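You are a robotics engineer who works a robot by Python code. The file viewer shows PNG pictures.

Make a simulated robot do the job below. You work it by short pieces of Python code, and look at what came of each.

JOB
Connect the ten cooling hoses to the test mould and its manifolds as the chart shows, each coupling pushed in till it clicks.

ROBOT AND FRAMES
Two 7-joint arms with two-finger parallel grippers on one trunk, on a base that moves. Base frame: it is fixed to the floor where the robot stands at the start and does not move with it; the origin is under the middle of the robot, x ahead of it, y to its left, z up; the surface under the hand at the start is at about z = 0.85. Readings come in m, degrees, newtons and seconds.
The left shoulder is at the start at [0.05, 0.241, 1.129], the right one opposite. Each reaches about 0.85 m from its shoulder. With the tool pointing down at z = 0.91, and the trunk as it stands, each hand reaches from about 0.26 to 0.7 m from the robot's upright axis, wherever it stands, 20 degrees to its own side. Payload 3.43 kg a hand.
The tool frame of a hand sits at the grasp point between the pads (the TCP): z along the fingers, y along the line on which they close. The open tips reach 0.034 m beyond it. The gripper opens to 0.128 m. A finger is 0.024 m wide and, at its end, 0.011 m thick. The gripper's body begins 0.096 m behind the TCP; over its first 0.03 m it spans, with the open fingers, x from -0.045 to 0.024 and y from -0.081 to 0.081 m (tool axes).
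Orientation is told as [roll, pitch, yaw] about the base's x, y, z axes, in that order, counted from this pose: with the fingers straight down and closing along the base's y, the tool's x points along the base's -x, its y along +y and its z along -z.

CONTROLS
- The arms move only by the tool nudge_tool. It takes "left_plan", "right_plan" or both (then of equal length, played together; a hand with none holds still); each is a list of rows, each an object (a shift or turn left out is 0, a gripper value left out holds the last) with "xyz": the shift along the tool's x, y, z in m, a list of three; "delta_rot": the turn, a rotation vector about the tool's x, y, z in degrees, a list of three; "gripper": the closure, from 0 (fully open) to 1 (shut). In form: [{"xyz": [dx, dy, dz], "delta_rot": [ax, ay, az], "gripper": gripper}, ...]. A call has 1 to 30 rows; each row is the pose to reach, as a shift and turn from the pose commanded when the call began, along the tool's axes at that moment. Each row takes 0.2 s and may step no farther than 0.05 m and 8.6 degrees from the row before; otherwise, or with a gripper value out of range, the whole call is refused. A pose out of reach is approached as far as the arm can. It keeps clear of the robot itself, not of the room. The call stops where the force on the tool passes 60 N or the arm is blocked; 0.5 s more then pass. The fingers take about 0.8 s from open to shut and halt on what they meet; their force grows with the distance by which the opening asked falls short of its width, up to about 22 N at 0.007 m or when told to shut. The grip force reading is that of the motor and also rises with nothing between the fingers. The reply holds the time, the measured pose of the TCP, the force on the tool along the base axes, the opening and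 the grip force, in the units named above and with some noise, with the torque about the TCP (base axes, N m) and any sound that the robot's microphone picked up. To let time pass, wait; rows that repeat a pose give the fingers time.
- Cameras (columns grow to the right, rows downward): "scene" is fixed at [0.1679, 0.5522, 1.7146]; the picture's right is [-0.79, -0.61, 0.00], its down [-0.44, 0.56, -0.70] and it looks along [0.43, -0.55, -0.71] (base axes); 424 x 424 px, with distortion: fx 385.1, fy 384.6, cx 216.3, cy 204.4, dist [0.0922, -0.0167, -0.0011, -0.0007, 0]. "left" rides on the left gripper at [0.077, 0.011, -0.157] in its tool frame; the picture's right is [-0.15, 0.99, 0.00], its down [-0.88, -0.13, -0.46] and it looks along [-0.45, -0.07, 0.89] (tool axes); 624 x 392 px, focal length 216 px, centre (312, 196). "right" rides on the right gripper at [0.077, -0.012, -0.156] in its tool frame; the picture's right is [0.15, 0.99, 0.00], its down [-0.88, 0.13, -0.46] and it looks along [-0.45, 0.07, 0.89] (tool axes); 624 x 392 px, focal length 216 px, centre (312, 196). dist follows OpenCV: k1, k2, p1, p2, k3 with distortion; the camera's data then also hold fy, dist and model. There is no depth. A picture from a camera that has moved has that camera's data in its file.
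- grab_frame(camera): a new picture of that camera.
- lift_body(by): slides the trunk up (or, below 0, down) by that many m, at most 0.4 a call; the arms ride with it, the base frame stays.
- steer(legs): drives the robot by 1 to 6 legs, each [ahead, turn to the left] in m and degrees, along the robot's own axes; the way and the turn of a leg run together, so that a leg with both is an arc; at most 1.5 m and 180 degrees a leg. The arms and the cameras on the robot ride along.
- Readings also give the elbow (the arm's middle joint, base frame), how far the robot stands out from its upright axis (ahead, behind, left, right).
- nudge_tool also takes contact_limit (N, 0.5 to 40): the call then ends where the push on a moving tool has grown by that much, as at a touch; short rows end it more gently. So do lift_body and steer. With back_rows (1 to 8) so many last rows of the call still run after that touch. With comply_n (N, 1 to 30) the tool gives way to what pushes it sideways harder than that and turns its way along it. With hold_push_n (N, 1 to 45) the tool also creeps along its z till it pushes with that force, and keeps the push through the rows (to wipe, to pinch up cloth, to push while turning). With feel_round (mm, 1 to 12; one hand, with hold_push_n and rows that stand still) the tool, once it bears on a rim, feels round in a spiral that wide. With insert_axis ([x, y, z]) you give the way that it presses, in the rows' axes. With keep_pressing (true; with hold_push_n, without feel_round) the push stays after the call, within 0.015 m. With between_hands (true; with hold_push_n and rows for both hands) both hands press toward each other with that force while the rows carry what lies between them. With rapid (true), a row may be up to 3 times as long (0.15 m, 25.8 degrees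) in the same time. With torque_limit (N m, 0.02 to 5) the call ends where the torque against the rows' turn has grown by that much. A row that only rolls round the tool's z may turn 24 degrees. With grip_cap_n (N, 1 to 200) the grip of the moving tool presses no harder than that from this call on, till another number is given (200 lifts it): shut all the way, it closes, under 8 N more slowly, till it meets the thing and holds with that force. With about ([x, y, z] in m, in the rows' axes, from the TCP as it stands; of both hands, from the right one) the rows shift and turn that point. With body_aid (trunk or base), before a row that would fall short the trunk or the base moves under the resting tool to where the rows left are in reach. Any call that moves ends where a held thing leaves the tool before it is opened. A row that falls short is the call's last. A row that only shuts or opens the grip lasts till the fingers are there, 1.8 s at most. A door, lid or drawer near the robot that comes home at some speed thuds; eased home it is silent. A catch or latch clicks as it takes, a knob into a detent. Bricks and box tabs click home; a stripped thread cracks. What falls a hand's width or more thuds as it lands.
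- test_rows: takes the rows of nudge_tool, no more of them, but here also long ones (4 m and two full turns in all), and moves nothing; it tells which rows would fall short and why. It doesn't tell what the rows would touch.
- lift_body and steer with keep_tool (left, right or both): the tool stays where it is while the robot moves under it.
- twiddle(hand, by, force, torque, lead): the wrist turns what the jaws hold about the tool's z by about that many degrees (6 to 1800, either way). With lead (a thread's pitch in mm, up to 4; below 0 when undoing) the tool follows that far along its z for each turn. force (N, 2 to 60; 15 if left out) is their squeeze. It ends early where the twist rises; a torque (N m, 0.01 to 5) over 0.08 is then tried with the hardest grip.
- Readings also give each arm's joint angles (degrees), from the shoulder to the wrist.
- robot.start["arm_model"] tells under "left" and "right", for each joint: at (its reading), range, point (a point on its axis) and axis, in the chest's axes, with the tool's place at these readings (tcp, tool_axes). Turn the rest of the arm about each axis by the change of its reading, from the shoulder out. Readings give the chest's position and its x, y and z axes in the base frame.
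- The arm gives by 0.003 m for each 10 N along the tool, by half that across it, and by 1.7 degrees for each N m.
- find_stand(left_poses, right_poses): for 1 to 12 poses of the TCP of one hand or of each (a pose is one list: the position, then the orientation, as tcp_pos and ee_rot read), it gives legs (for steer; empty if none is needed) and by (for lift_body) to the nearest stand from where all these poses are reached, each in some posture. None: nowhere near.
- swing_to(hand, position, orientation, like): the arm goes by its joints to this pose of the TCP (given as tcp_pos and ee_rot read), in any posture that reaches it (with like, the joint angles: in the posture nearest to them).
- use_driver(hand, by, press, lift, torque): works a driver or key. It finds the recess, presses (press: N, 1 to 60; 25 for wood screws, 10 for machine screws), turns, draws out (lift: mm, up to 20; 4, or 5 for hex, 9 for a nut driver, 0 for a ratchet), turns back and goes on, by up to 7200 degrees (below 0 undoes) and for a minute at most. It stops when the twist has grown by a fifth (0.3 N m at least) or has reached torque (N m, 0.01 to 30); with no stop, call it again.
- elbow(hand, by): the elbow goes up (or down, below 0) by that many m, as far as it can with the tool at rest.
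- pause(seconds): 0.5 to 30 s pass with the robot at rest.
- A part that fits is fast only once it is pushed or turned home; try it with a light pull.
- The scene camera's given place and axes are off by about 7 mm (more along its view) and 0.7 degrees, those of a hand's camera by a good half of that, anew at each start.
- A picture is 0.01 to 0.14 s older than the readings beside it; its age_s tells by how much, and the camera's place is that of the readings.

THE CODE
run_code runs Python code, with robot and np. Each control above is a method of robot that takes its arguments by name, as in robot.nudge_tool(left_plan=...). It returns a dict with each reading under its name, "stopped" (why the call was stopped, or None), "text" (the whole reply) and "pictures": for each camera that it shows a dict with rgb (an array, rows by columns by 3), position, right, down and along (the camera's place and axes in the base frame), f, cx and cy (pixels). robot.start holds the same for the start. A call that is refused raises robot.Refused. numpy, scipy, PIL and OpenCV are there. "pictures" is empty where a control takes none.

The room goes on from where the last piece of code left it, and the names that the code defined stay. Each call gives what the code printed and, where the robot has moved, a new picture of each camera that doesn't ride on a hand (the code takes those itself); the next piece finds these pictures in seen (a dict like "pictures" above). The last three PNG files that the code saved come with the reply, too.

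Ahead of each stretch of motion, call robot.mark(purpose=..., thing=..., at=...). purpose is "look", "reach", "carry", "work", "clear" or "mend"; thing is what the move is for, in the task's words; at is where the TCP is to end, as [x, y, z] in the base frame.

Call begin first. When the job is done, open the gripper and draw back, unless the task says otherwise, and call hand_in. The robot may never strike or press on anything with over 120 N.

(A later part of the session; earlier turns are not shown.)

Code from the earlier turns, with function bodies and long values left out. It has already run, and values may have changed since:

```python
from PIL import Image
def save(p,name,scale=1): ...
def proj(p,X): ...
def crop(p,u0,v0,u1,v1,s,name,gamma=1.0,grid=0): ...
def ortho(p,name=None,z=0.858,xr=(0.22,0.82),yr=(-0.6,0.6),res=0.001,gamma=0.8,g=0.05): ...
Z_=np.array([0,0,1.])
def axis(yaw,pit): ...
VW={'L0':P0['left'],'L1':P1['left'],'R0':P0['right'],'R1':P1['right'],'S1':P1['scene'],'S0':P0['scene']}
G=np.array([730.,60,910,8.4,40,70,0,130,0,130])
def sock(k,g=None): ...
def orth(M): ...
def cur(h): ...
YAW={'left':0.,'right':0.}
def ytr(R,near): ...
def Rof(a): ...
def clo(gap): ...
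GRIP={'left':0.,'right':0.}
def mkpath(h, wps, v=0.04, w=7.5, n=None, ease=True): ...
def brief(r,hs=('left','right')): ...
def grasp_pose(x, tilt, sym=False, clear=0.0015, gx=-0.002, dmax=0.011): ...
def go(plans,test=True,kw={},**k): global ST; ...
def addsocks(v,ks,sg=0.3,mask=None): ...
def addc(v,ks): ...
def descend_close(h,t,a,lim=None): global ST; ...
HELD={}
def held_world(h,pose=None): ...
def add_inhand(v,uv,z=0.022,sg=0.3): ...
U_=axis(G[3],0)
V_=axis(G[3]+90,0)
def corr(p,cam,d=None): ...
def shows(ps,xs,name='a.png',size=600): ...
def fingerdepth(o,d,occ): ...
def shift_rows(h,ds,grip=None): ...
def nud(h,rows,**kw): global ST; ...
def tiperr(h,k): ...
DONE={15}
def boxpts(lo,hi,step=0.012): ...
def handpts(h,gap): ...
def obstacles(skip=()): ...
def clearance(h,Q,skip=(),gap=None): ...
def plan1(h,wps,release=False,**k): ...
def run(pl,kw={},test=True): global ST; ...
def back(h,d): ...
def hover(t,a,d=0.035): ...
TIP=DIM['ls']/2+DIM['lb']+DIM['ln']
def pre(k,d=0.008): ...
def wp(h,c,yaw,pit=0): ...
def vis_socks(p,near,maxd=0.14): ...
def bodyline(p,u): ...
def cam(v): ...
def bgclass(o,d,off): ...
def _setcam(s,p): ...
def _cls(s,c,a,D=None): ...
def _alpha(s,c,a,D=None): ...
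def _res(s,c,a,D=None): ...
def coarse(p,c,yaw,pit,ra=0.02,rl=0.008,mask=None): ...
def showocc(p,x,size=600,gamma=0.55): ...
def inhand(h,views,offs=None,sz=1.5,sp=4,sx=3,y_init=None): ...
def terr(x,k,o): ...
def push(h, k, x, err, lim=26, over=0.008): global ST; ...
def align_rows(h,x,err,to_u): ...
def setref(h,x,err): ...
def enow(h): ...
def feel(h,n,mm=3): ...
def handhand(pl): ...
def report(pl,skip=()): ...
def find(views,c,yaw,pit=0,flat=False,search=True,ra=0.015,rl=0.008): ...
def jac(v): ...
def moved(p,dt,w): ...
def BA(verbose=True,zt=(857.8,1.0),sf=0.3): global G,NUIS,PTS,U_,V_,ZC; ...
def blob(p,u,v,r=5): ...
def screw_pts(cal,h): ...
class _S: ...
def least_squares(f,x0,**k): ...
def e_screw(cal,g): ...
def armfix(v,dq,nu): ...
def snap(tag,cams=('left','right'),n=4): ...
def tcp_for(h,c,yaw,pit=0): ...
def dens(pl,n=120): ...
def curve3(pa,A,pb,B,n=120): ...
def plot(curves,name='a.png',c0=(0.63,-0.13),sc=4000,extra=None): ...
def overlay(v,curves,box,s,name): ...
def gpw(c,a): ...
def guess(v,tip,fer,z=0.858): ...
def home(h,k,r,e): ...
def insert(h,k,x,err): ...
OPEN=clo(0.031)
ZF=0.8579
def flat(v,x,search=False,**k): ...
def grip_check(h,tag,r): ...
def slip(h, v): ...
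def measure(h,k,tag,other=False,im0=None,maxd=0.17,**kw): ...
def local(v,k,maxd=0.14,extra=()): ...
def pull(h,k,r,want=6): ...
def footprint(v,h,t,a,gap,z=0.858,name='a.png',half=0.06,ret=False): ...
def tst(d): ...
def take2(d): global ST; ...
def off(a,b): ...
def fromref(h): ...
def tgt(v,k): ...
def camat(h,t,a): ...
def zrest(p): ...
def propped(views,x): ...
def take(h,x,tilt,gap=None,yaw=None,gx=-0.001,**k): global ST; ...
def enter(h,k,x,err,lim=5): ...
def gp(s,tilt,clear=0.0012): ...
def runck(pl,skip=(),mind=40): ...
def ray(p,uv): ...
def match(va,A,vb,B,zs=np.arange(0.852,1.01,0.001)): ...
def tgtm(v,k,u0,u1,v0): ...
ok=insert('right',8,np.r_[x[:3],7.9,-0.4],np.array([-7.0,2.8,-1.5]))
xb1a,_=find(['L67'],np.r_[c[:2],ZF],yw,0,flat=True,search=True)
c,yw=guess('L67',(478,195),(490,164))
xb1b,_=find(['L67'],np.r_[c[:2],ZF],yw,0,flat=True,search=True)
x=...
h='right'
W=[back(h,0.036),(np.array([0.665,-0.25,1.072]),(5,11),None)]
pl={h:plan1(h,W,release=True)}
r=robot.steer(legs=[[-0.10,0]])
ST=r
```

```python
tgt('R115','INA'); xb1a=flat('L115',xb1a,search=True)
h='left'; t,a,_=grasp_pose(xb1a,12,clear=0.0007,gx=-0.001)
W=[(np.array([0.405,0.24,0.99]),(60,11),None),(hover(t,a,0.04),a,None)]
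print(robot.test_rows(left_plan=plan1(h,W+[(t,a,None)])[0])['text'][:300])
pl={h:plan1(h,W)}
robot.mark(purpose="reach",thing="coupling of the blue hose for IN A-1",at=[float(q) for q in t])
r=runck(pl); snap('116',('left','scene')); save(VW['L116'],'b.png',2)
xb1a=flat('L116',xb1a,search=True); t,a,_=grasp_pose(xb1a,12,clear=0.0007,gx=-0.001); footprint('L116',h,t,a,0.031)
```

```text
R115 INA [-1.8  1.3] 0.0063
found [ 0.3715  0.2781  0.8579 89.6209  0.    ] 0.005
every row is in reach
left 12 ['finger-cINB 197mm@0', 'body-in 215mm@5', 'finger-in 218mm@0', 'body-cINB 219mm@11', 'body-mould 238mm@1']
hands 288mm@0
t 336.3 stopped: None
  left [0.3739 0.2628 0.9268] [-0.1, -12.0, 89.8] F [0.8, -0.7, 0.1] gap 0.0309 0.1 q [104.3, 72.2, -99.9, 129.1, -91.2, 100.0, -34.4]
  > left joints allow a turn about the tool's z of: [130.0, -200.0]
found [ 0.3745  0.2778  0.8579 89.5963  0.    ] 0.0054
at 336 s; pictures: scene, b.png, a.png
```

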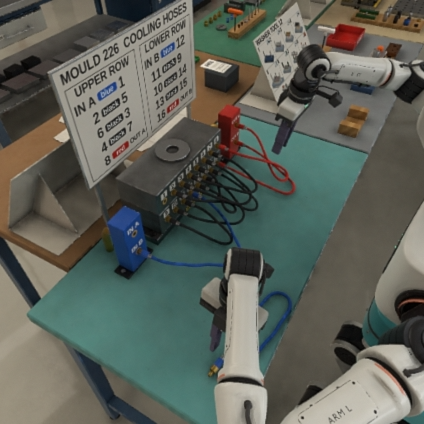

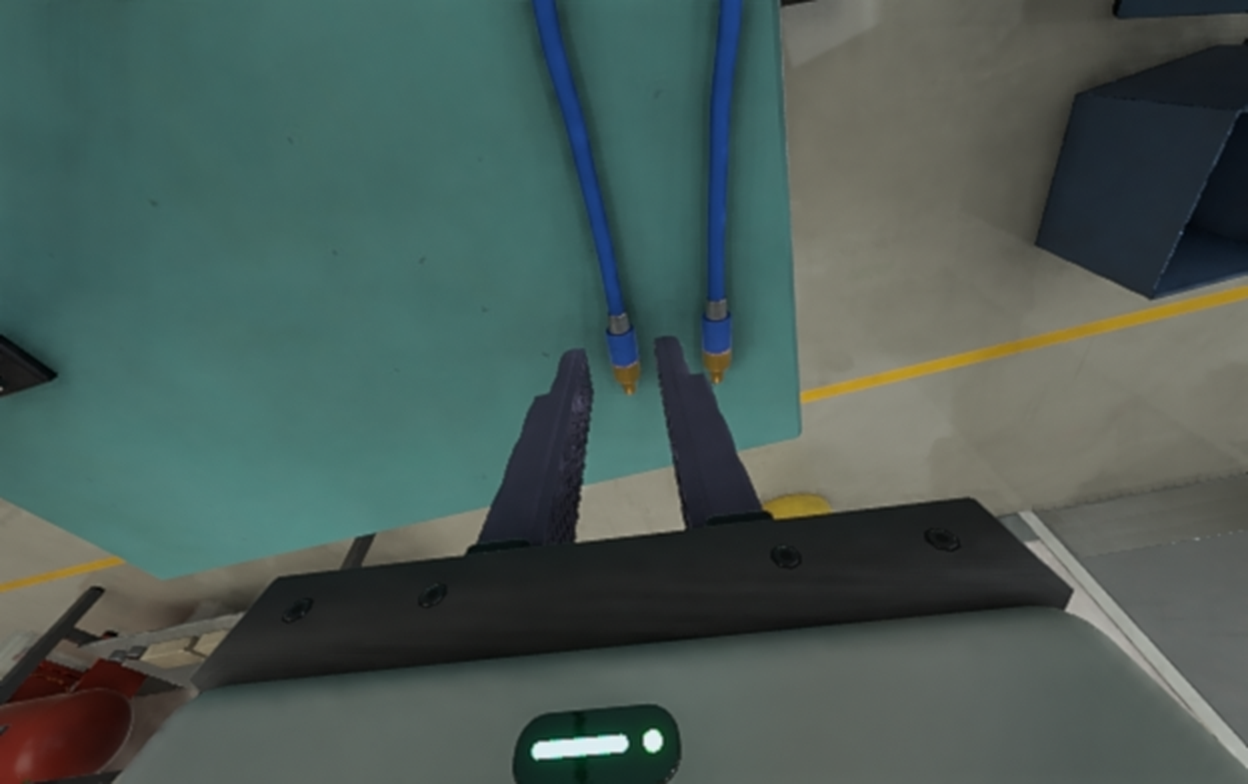

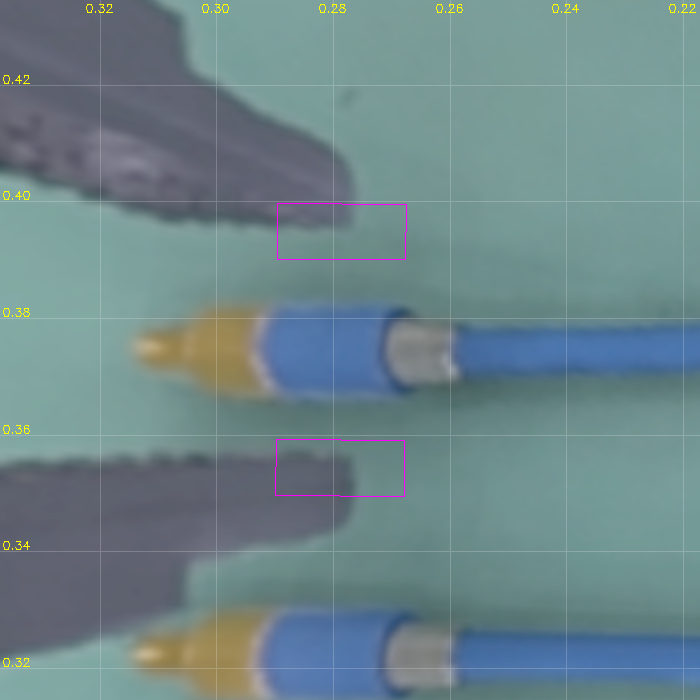

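```python
h='left'; k=1
r=take(h,xb1a,12,clear=0.0007); im0=grip_check(h,'117',r)
W=[wp(h,(0.385,0.280,0.895),86),wp(h,(0.47,0.25,0.975),62),wp(h,(0.57,0.14,1.005),30),wp(h,pre(k,0.045)+0.012*V_+[0,0,0.006],13),wp(h,pre(k,0.018)+0.001*V_,G[3]),wp(h,pre(k,0.007),G[3])]
pl={h:plan1(h,W)}
robot.mark(purpose="carry",thing="blue hose IN A-1: first coupling to port 1",at=[float(q) for q in W[-1][0]])
r=runck(pl); x,err=measure(h,k,'118',other=False,im0=im0); o=tgtm('L118',k,307,321,210); print(terr(x,k,o).round(1),terr(held_world(h),k,o).round(1)); save(VW['L118'],'c.png',2); snap('118',('scene',)); save(VW['S118'],'b.png',2)
```

```text
t 337.8 stopped: None
  left [0.3754 0.2736 0.8861] [0.1, -11.7, 89.3] F [0.8, 0.3, 4.3] gap 0.015 21.9 q [99.0, 73.8, -102.6, 128.1, -97.3, 94.8, -36.8]
  > left joints allow a turn about the tool's z of: [130.0, -200.0]
in tool [0.0002 0.0011 0.0273] [-0.979   0.0062  0.2036]
in hand [ 0.4  0.  27.2] [12.2 -0. ] was [ 0.2  0.  27.3] 11.8 0.0077
left 14 ['finger-c2 14mm@13', 'finger-mould 28mm@13', 'finger-c3 52mm@13', 'finger-c9 53mm@13', 'finger-c10 55mm@13']
hands 147mm@12
t 341.1 stopped: None
  left [0.6728 0.0626 1.0106] [0.1, -12.6, 8.4] F [0.4, 0.0, 0.3] gap 0.015 21.6 q [103.0, 14.4, -92.4, 52.3, -89.6, 89.8, -134.1]
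  > left joints allow a turn about the tool's z of: [30.0, -300.0]
L118 INA:(1.3,-1.0)
slip px [-1.06, -0.11]
as grasped [0.6768 0.0628 0.9859 8.5081 0.3394] [-8.9  0.5  2. ]
in hand [ 0.8 -0.1 27.1] [12.3  0.3] was [ 0.4  0.  27.2] 12.2 0.0072
own view [0.6764 0.0626 0.9859 8.7595 0.2306] [-9.3  0.5  2. ]
L118 1 [ 0.5 -0.8] 0.0098 [315.8562 217.098 ]
[-9.3  1.2  1.8] [-8.9  1.2  1.9]
at 341 s; pictures: scene, a.png, c.png, b.png
```

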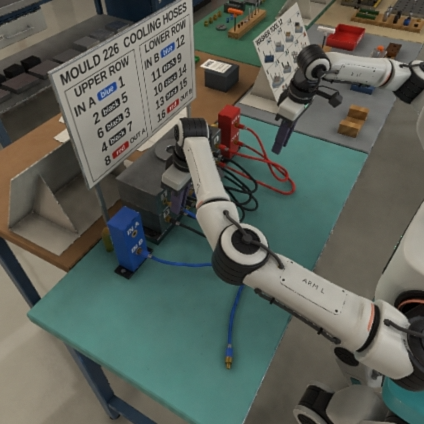

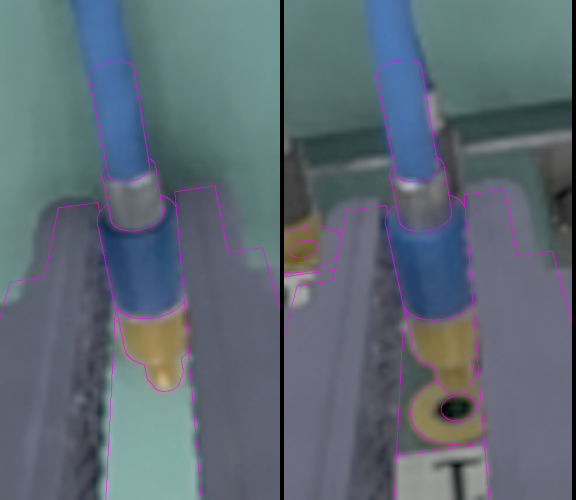

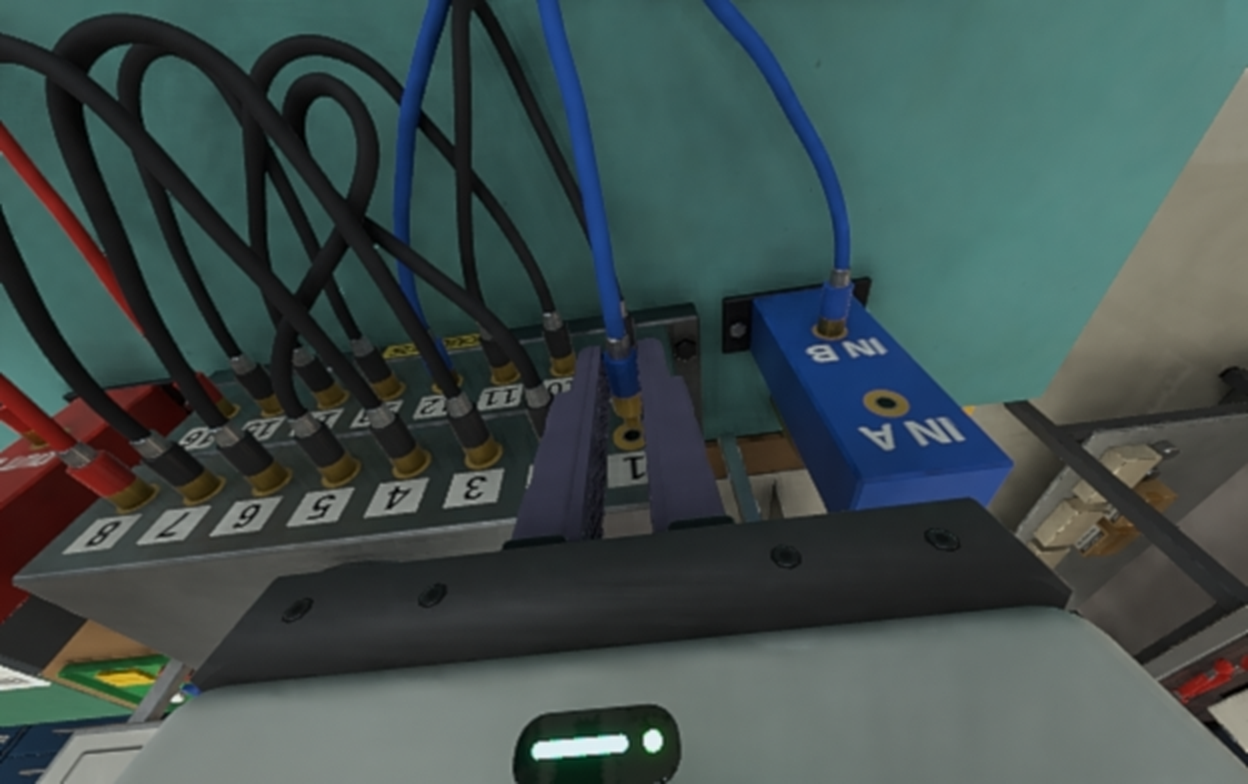

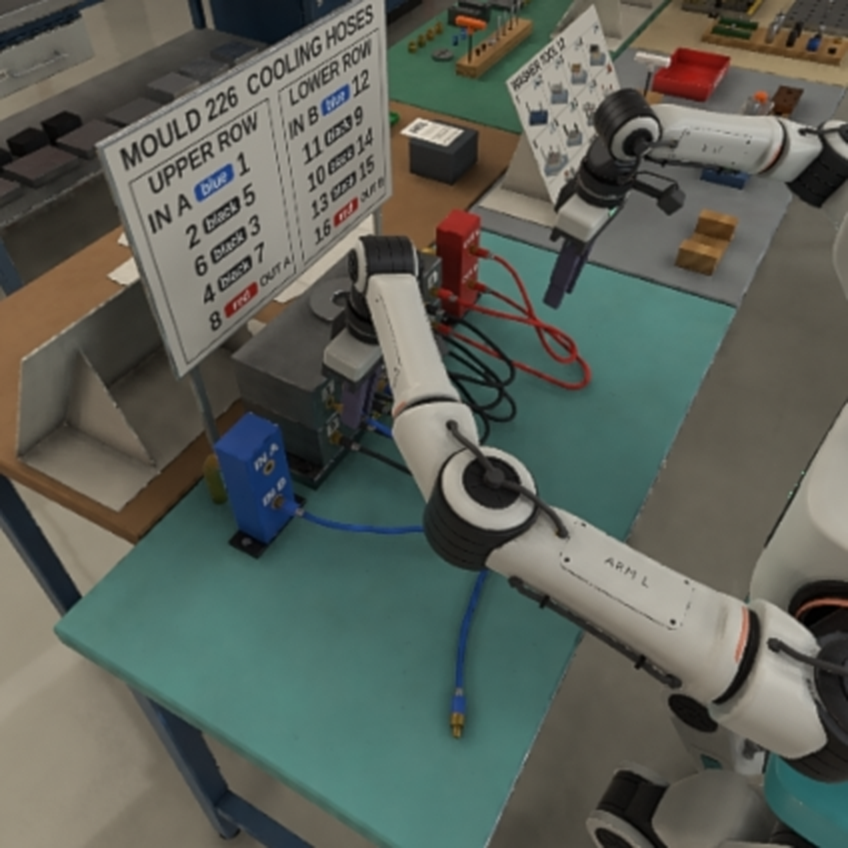

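```python
ok=insert('left',1,np.r_[x[:3],8.6,0.3],np.array([-8.6,1.1,1.3])); print(ok,DONE)
snap('119',('scene',)); ortho(cam('S119'),'a.png',z=0.857,xr=(0.26,0.56),yr=(0.0,0.36),res=0.0005,gamma=0.6,g=0.04)
```

```text
t 341.8 stopped: None
  left [0.6787 0.0611 1.0103] [0.4, -11.7, 8.4] F [0.2, 0.5, -0.6] gap 0.015 22.3 q [102.6, 12.3, -92.4, 47.7, -89.4, 90.2, -136.5]
  > left joints allow a turn about the tool's z of: [30.0, -310.0]
aligned [-2.7 -1.  -1.7  0.1 -0.5]
t 343.0 stopped: stopped in row 3 (left hand): the force on the tool changed by as much as was asked; the commanded pose now lies on the row's line, as far along as the tool got
  left [0.6809 0.0615 1.0122] [0.3, -11.7, 8.4] F [-0.8, -0.5, 0.1] gap 0.015 22.3 q [102.6, 12.1, -92.4, 47.0, -89.4, 90.1, -137.0]
  > left joints allow a turn about the tool's z of: [30.0, -310.0]
  > stopped in row 3 (left hand): the force on the tool changed by as much as was asked; the commanded pose now lies on the row's line, as far along as the tool got
entered [ 0.8 -0.1 -1.1  0.2 -0.3]
NOT IN
False {2, 3, 4, 5, 6, 7, 'INB', 9, 10, 11, 12, 13, 14, 15, 'OUTB', 16, 8, 'OUTA'}
at 343 s; pictures: scene, a.png
```

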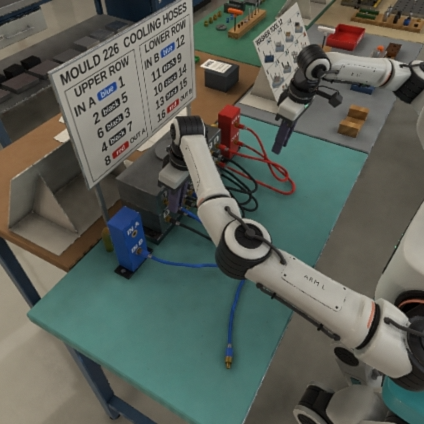

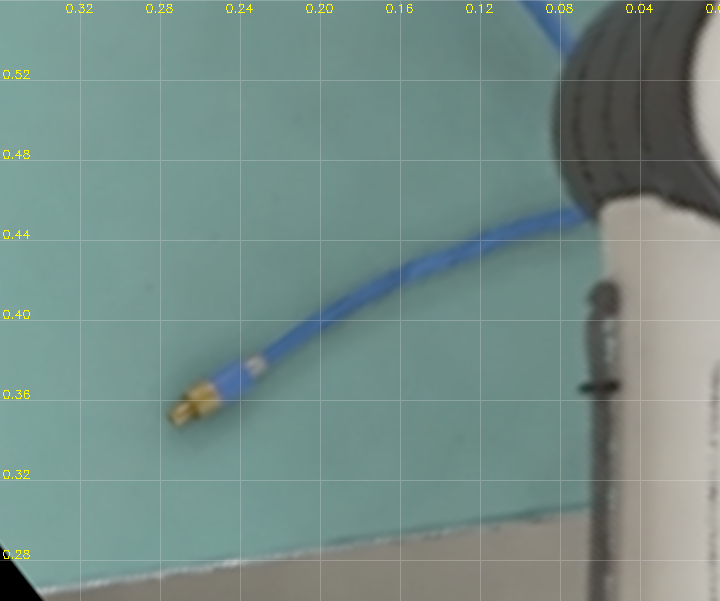

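```python
x,err=measure('left',1,'120'); A=np.array(Image.open('a.png'))
crop(VW['L120'],296,185,332,230,20,'b.png',0.55,grid=5); crop(VW['L118'],296,185,332,230,20,'c.png',0.55,grid=5)
Image.fromarray(np.hstack([np.array(Image.open('c.png')),np.array(Image.open('b.png'))])).save('b.png'); Image.fromarray(A).save('a.png')
for v in ('L118','L120'):
    p=cam(v); o=local(v,1,0.2); print(v,proj(p,sock(1)+o+off(-0.8,0.2)))
p=cam('L120'); xx=held_world('left'); print(proj(p,xx[:3]+TIP*axis(*xx[3:])), proj(p,x[:3]+TIP*axis(*x[3:])))
print(proj(p,sock(1)+0.001*Z_)-proj(p,sock(1)),proj(p,sock(1)+0.001*U_)-proj(p,sock(1)),proj(p,sock(1)+0.001*V_)-proj(p,sock(1)))
```

```text
L120 INA:(-0.4,-0.8)
slip px [-1.0, 0.04]
as grasped [ 0.6862  0.063   0.984   8.4322 -0.2963] [ 0.5  0.9 -0.5]
in hand [ 0.8 -0.2 27.1] [12.   0.1] was [ 0.4  0.  27.2] 12.2 0.0079
own view [ 0.6859  0.0627  0.9839  8.5213 -0.0636] [ 0.1  0.7 -0.4]
L118 INA:(1.3,-1.0)
L118 [[315.8051 217.1326]]
L120 INA:(-0.4,-0.8)
L120 [[314.3224 212.4859]]
[[316.0196 212.1491]] [[315.7876 211.9597]]
[[0.0515 0.6743]] [[0.1264 0.7072]] [[ 0.9729 -0.1267]]
at 343 s; pictures: c.png, b.png, a.png
```

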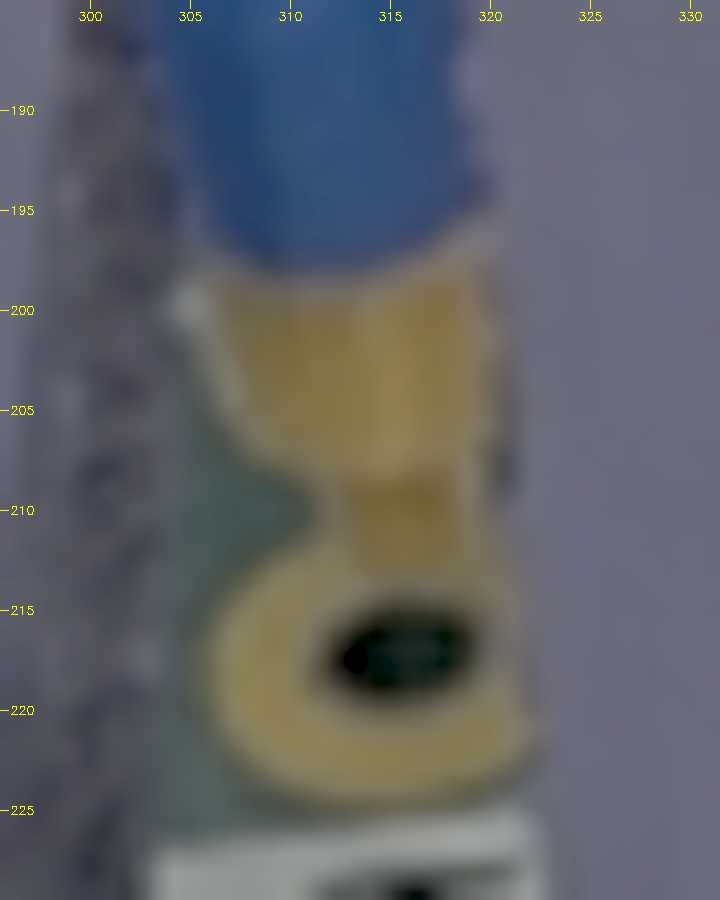

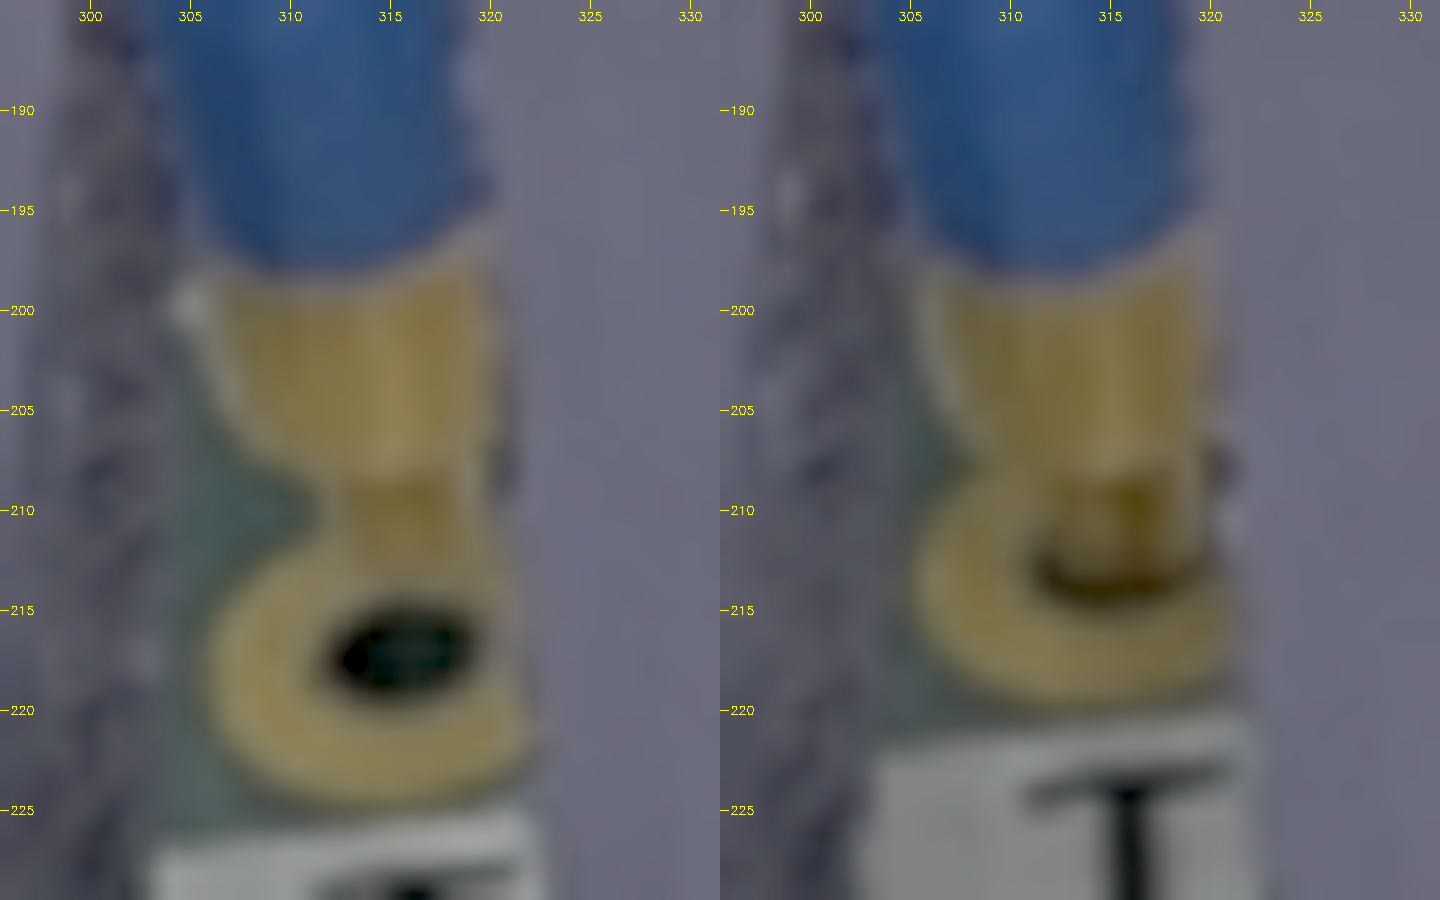

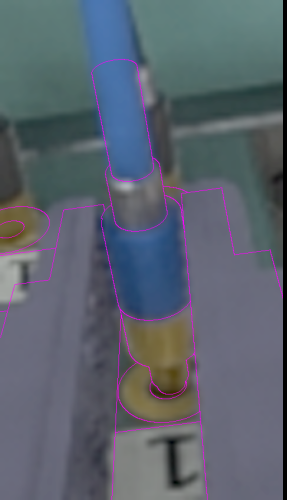

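```python
xc=np.r_[x[:3],8.5,-0.1]
print(held_world('left'), cur('left')[0])
ok=insert('left',1,xc,np.array([0.1,1.2,-0.7])); print(ok)
snap('121',('left',)); 
Image.fromarray(VW['L121']['rgb']).resize((1248,784),Image.LANCZOS).save('a.png')
```

```text
[ 0.6862  0.063   0.984   8.4322 -0.2963] [0.6811 0.0621 1.0107]
t 344.1 stopped: None
  left [0.6784 0.0624 1.0114] [0.3, -11.7, 8.5] F [-1.1, -0.1, 0.3] gap 0.015 21.8 q [102.7, 12.7, -92.4, 48.4, -89.4, 90.2, -136.1]
  > left joints allow a turn about the tool's z of: [30.0, -310.0]
aligned [-3.5  1.5 -0.1  0.3 -0.2]
t 345.5 stopped: stopped in row 3 (left hand): the force on the tool changed by as much as was asked; the commanded pose now lies on the row's line, as far along as the tool got
  left [0.6839 0.0618 1.0115] [0.3, -11.8, 8.5] F [-1.0, 0.7, 1.3] gap 0.015 22.2 q [102.6, 11.2, -92.4, 45.1, -89.5, 90.1, -137.9]
  > left joints allow a turn about the tool's z of: [30.0, -310.0]
  > stopped in row 3 (left hand): the force on the tool changed by as much as was asked; the commanded pose now lies on the row's line, as far along as the tool got
entered [ 1.9 -0.5  1.3  0.1 -0.1]
NOT IN
False
at 346 s; pictures: scene, a.png
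```

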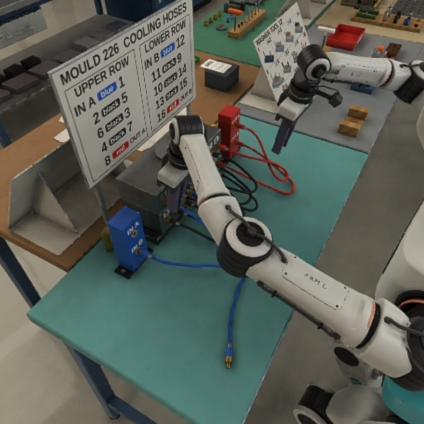

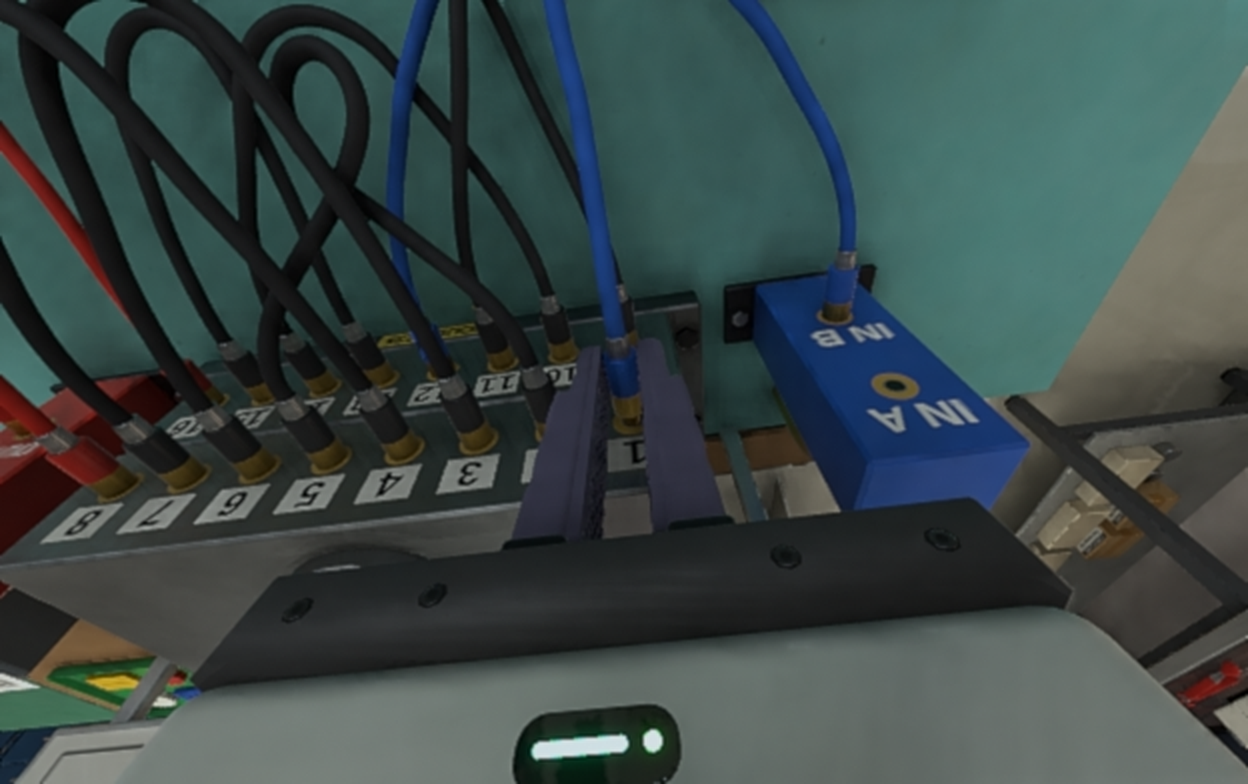

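```python
def cr(v,box,s=10):
    return np.array(Image.fromarray(VW[v]['rgb']).crop(box).resize(((box[2]-box[0])*s,(box[3]-box[1])*s),Image.BICUBIC))
box=(292,165,340,230)
snap('121b',('left','right'),n=8)
ims=[cr(v,box) for v in ('L120','L121b')]
im=np.hstack(ims).astype(float); im=np.clip((im/255)**0.7*300,0,255).astype(np.uint8)
Image.fromarray(im).save('a.png')
Image.fromarray(VW['R121b']['rgb']).resize((1248,784),Image.LANCZOS).save('b.png')
for v in ('L120','L121b'): print(VW[v]['position'])
print(enow('left'))
```

```text
[0.5734 0.0571 1.1482]
[0.5754 0.0556 1.1501]
[ 1.9 -0.5  1.3  0.1 -0.1]
at 346 s; pictures: a.png, b.png
```

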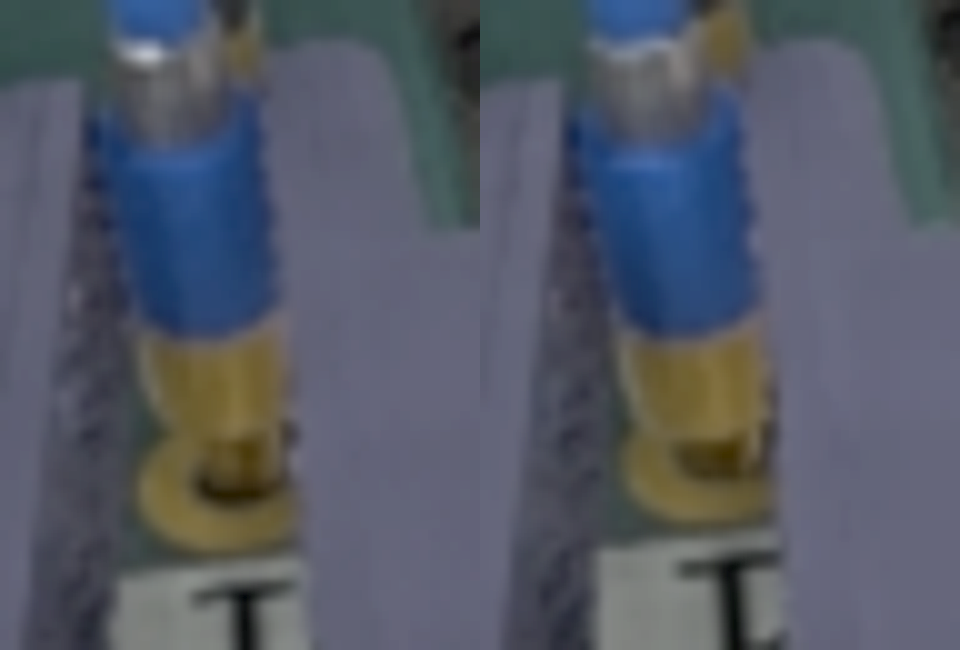

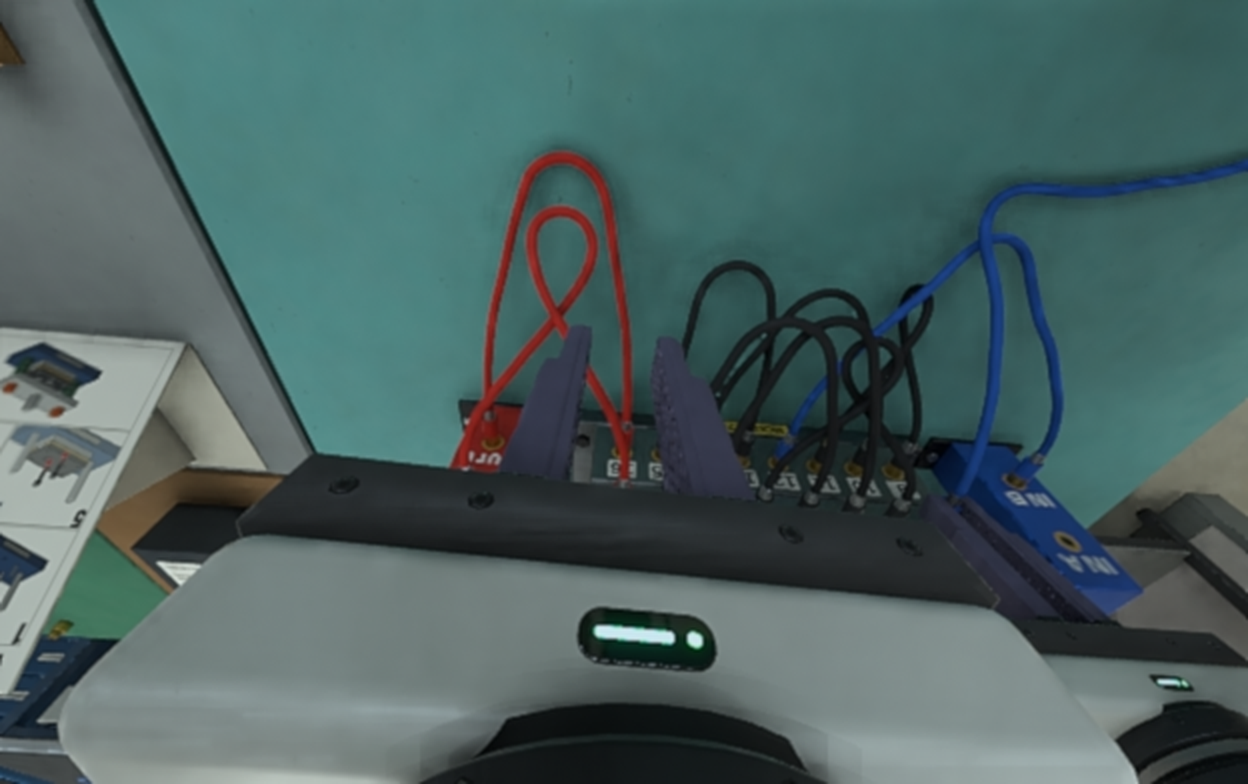

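```python
t=cur('left')[0]
robot.mark(purpose="work",thing="push the coupling into port 1 till it clicks",at=[float(q) for q in t+0.009*U_])
ok=home('left',1,ST,np.array([3.3,0,0,0,0])); print(ok)
snap('122',('left',))
im=np.hstack([cr(v,box) for v in ('L121b','L122')]).astype(float); im=np.clip((im/255)**0.7*300,0,255).astype(np.uint8)
Image.fromarray(im).save('a.png')
```

```text
t 346.7 stopped: None
  left [0.693  0.0635 1.0119] [0.6, -10.5, 8.0] F [-17.3, 1.1, -0.1] gap 0.015 22.0 q [102.1, 6.2, -92.3, 34.1, -89.0, 91.3, -144.5]
  > left joints allow a turn about the tool's z of: [20.0, -310.0]
  > heard: snap
pressed [10.4  0.3  0.7 -0.3 -1.5]
t 347.5 stopped: None
  left [0.6925 0.0639 1.0108] [0.4, -12.6, 8.0] F [8.1, 2.1, -0.2] gap 0.015 22.0 q [102.5, 10.3, -92.4, 43.1, -90.0, 89.5, -139.5]
  > left joints allow a turn about the tool's z of: [30.0, -310.0]
pull 8.3 N moved -0.1 mm HOLDS
[11.2  1.6  0.5 -0.1  0.6]
True
at 347 s; pictures: scene, a.png
```

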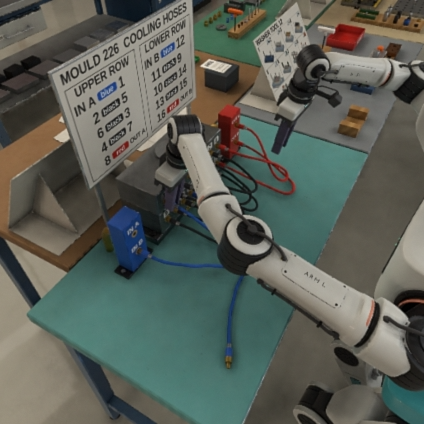

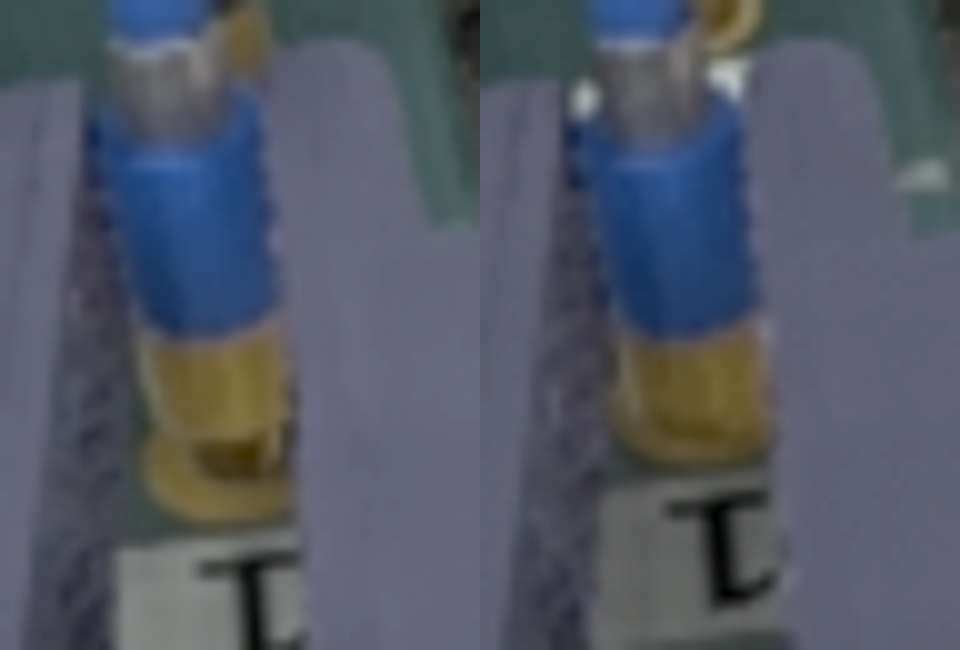

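```python
snap('122s',('scene',),n=8)
Image.fromarray(cr('S122s',(195,310,265,385),10)).save('a.png')
print(OPEN,GRIP,YAW,HELD)
```

```text
0.7578125 {'left': 1.0, 'right': 0.7578125} {'left': np.float64(8.4), 'right': np.float64(4.799999999999999)} {'right': (array([-0.0015,  0.    ,  0.0295]), np.float64(12.63364564318216), False), 'left': (array([0.0004, 0.    , 0.0272]), np.float64(12.2279347566034), False)}
at 347 s; pictures: a.png
```

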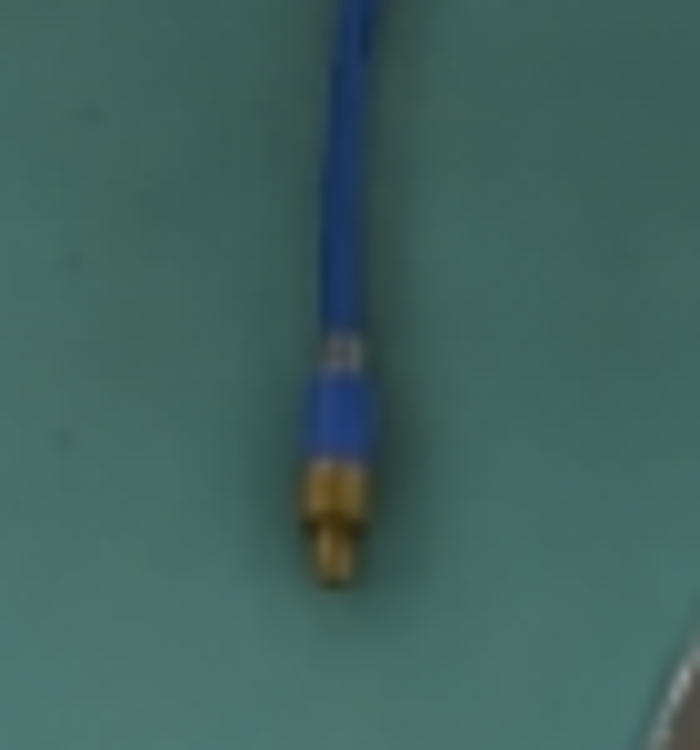

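```python
c,yw=guess('S122s',(195+33.3-0.5,310+58.3-0.5),(195+34.2-0.5,310+35.3-0.5)); print(c,yw)
xb=flat('S122s',np.r_[c,yw,0]); print(xb)
t,a,gz=grasp_pose(xb,12,clear=0.0007); print(t,a,gz)
tc,Rc=cur('left')
W=[back('left',0.036),(np.array([0.60,0.12,1.065]),(35,12),None),(np.array([0.45,0.215,1.02]),(85,12),None),(hover(t,a,0.045),a,None)]
g0=GRIP['left']
pl={'left':plan1('left',W,release=True)}; GRIP['left']=g0
report(pl); print(robot.test_rows(left_plan=pl['left'][0])['text'])
print(np.round(pl['left'][1][:,:5],3))
```

```text
[0.3702 0.2446 0.858 ] 124.3076148698982
found [  0.3692   0.2467   0.8579 124.6342   0.    ] 0.004
[  0.3692   0.2467   0.8579 124.6342   0.    ]
[0.3737 0.2401 0.8859] (np.float64(124.63423017671185), 12) 0.028999999999999967
left 19 ['finger-c2 9mm@0', 'finger-c1 9mm@0', 'finger-mould 13mm@0', 'finger-c3 47mm@0', 'finger-in 69mm@1']
hands 155mm@0
every row is in reach
[[  0.688   0.063   1.034   8.099  12.589]
 [  0.665   0.072   1.056  12.218  12.461]
 [  0.643   0.087   1.061  19.516  12.26 ]
 [  0.623   0.103   1.064  26.814  12.096]
 [  0.603   0.118   1.065  34.114  12.002]
 [  0.58    0.134   1.064  41.413  12.   ]
 [  0.556   0.15    1.06   48.713  12.   ]
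 [  0.533   0.167   1.055  56.014  12.   ]
 [  0.509   0.183   1.047  63.314  12.   ]
 [  0.487   0.197   1.039  70.614  12.   ]
 [  0.467   0.208   1.029  77.914  12.   ]
 [  0.45    0.215   1.02   85.214  12.   ]
 [  0.434   0.22    1.008  92.514  12.   ]
 [  0.419   0.225   0.994  99.814  12.   ]
 [  0.406   0.228   0.977 107.114  12.   ]
 [  0.394   0.231   0.958 114.414  12.   ]
 [  0.383   0.232   0.938 121.714  12.   ]
 [  0.379   0.232   0.93  124.634  12.   ]]
at 347 s; pictures: scene
```

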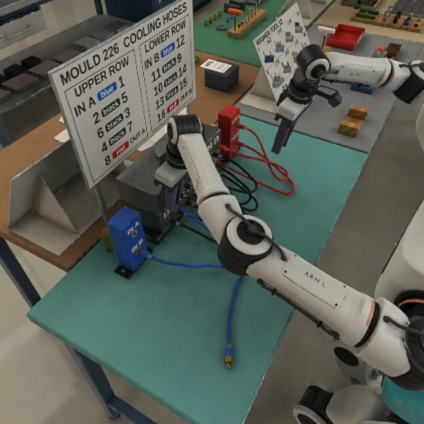

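```python
robot.mark(purpose="reach",thing="free end of the blue hose for IN A",at=[float(q) for q in hover(t,a,0.045)])
pl={'left':plan1('left',W,release=True)}
r=runck(pl)
snap('123',('left','scene'))
xs=flat('S123',xb); 
x2=flat('L123',xb,search=True); print(x2)
Image.fromarray(np.hstack([showocc(cam('L123'),x2,500)])).save('a.png')
Image.fromarray(VW['L123']['rgb']).resize((1248,784),Image.LANCZOS).save('b.png')
```

```text
left 19 ['finger-c2 9mm@0', 'finger-c1 9mm@0', 'finger-mould 13mm@0', 'finger-c3 47mm@0', 'finger-in 69mm@1']
hands 155mm@0
t 352.8 stopped: None
  left [0.3741 0.2298 0.9316] [0.5, -11.9, 124.6] F [-0.9, 0.7, 0.6] gap 0.0309 0.0 q [109.8, 63.9, -105.9, 123.0, -80.8, 98.9, 2.2]
  > left joints allow a turn about the tool's z of: [170.0, -170.0]
found [  0.3693   0.2468   0.8579 123.6415   0.    ] 0.0034
found [  0.372    0.2453   0.8579 125.5175   0.    ] 0.0055
[  0.372    0.2453   0.8579 125.5175   0.    ]
at 353 s; pictures: scene, a.png, b.png
```

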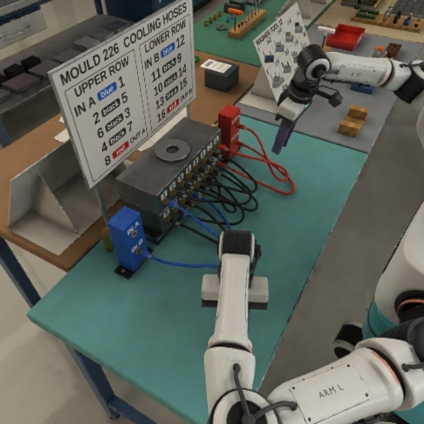

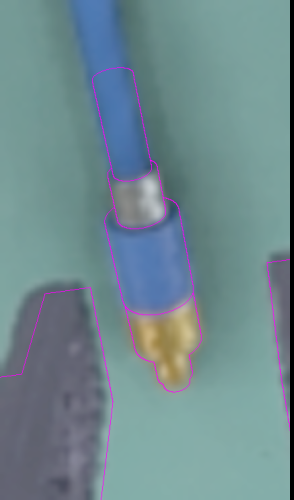

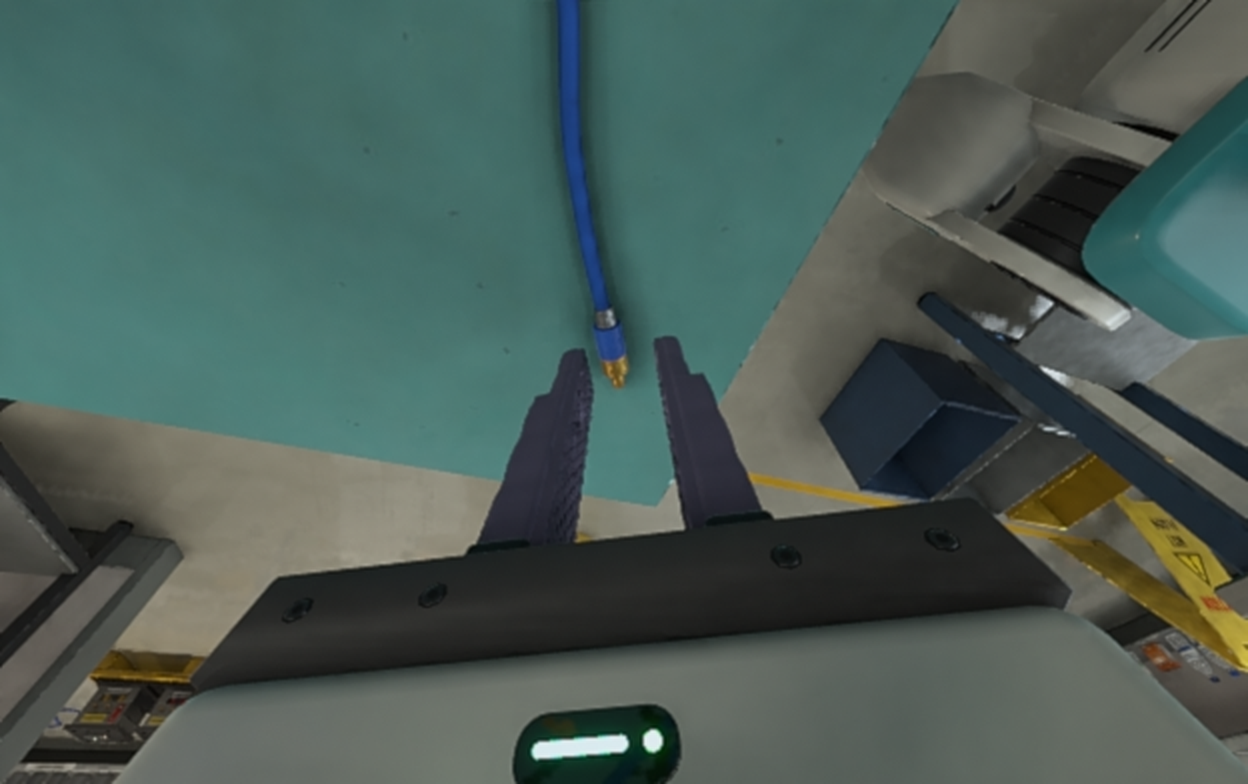

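```python
t,a,gz=grasp_pose(x2,12,clear=0.0007,gx=-0.001)
robot.mark(purpose="reach",thing="coupling of the blue hose for IN A",at=[float(q) for q in t])
r=take('left',x2,12,clear=0.0007)
im0=grip_check('left','124',r); print(HELD['left'])
Image.fromarray(im0).save('a.png')
W=[wp('left',np.r_[x2[:2]+np.array([0.004,0.0]),0.895],120),wp('left',[0.44,0.255,0.975],85),wp('left',[0.56,0.215,1.0],30),wp('left',pre('INA',0.035)+np.array([0,0,0.003]),G[3]+2),wp('left',pre('INA',0.007),G[3])]
pl={'left':plan1('left',W)}; report(pl); print(robot.test_rows(left_plan=pl['left'][0])['text']); print(np.round(pl['left'][1][:,:5],3)); print(sock('INA'),sock(1))
```

```text
t 354.6 stopped: None
  left [0.3756 0.2406 0.886 ] [0.0, -12.0, 125.4] F [-0.2, -0.8, 2.1] gap 0.015 21.8 q [105.1, 65.3, -110.3, 122.9, -87.9, 93.1, 1.7]
  > left joints allow a turn about the tool's z of: [170.0, -170.0]
in tool [-0.0003  0.0003  0.0282] [-0.9779  0.001   0.2093]
in hand [-1.1 -0.3 28.1] [12.5  0.1] was [-0.3  0.  28.2] 12.1 0.0088
(array([-0.0011,  0.    ,  0.0281]), np.float64(12.469040695766996), False)
left 18 ['finger-in 30mm@17', 'finger-cINB 54mm@17', 'body-mould 82mm@17', 'finger-mould 84mm@17', 'body-in 85mm@17']
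hands 269mm@15
every row is in reach
[[  0.378   0.239   0.908 122.461  12.362]
 [  0.384   0.24    0.939 115.512  12.469]
 [  0.395   0.242   0.961 108.304  12.469]
 [  0.408   0.244   0.978 101.096  12.469]
 [  0.422   0.247   0.992  93.889  12.469]
 [  0.436   0.248   1.001  86.681  12.469]
 [  0.45    0.247   1.006  79.473  12.469]
 [  0.463   0.245   1.012  72.266  12.469]
 [  0.476   0.241   1.016  65.058  12.469]
 [  0.49    0.236   1.02   57.851  12.469]
 [  0.504   0.231   1.023  50.643  12.469]
 [  0.52    0.224   1.025  43.435  12.469]
 [  0.537   0.217   1.027  36.228  12.469]
 [  0.557   0.21    1.027  29.02   12.469]
 [  0.577   0.2     1.024  21.813  12.469]
 [  0.601   0.189   1.019  14.605  12.469]
 [  0.638   0.186   1.014   9.222  12.469]
 [  0.653   0.189   1.012   8.363  12.469]]
[0.7011 0.1961 0.9851] [0.72   0.0675 0.9851]
at 355 s; pictures: scene, a.png
```

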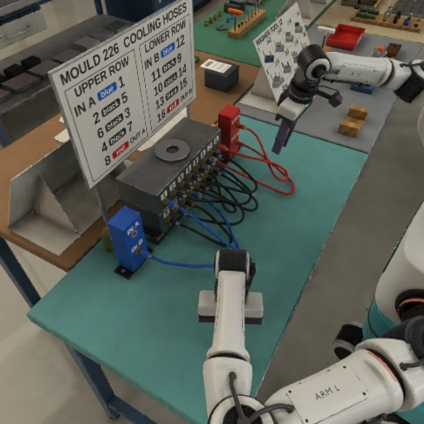

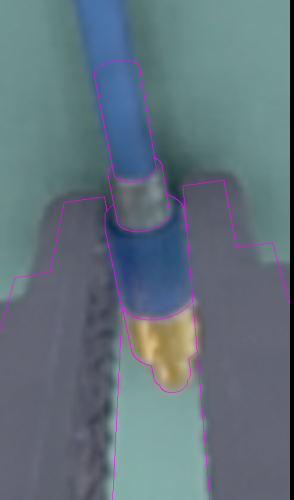

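```python
robot.mark(purpose="carry",thing="blue hose coupling to IN A",at=[float(q) for q in W[-1][0]])
r=runck(pl)
x,err=measure('left','INA','125',im0=im0)
try:
    o=tgtm('L125','INA',307,321,210); print(terr(x,'INA',o))
except Exception as e: print(e)
im=cr('L125',(285,160,345,240),10).astype(float); Image.fromarray(np.clip((im/255)**0.7*300,0,255).astype(np.uint8)).save('b.png')
Image.fromarray(VW['L125']['rgb']).resize((1248,784),Image.LANCZOS).save('c.png')
```

```text
left 18 ['finger-in 30mm@17', 'finger-cINB 54mm@17', 'body-mould 82mm@17', 'finger-mould 84mm@17', 'body-in 85mm@17']
hands 269mm@15
t 358.6 stopped: None
  left [0.6525 0.1906 1.0119] [-0.1, -12.3, 8.3] F [-0.4, -0.5, -0.2] gap 0.015 22.3 q [105.2, 34.1, -95.5, 65.3, -87.5, 88.3, -141.0]
  > left joints allow a turn about the tool's z of: [30.0, -310.0]
L125 
slip px [-0.69, 0.18]
as grasped [0.6589 0.1921 0.986  8.1979 0.049 ] [-7.8  2.   0.9]
in hand [-0.8 -0.2 28.1] [12.5  0.6] was [-1.1  0.  28.1] 12.5 0.0074
own view [ 0.6587  0.1918  0.986   8.8132 -0.0071] [-8.1  2.2  0.9]
L125 INA [1.1 0.1] 0.0134 [316.2463 217.6465]
[-8.076   1.1196  0.8056]
at 359 s; pictures: scene, a.png, b.png, c.png
```

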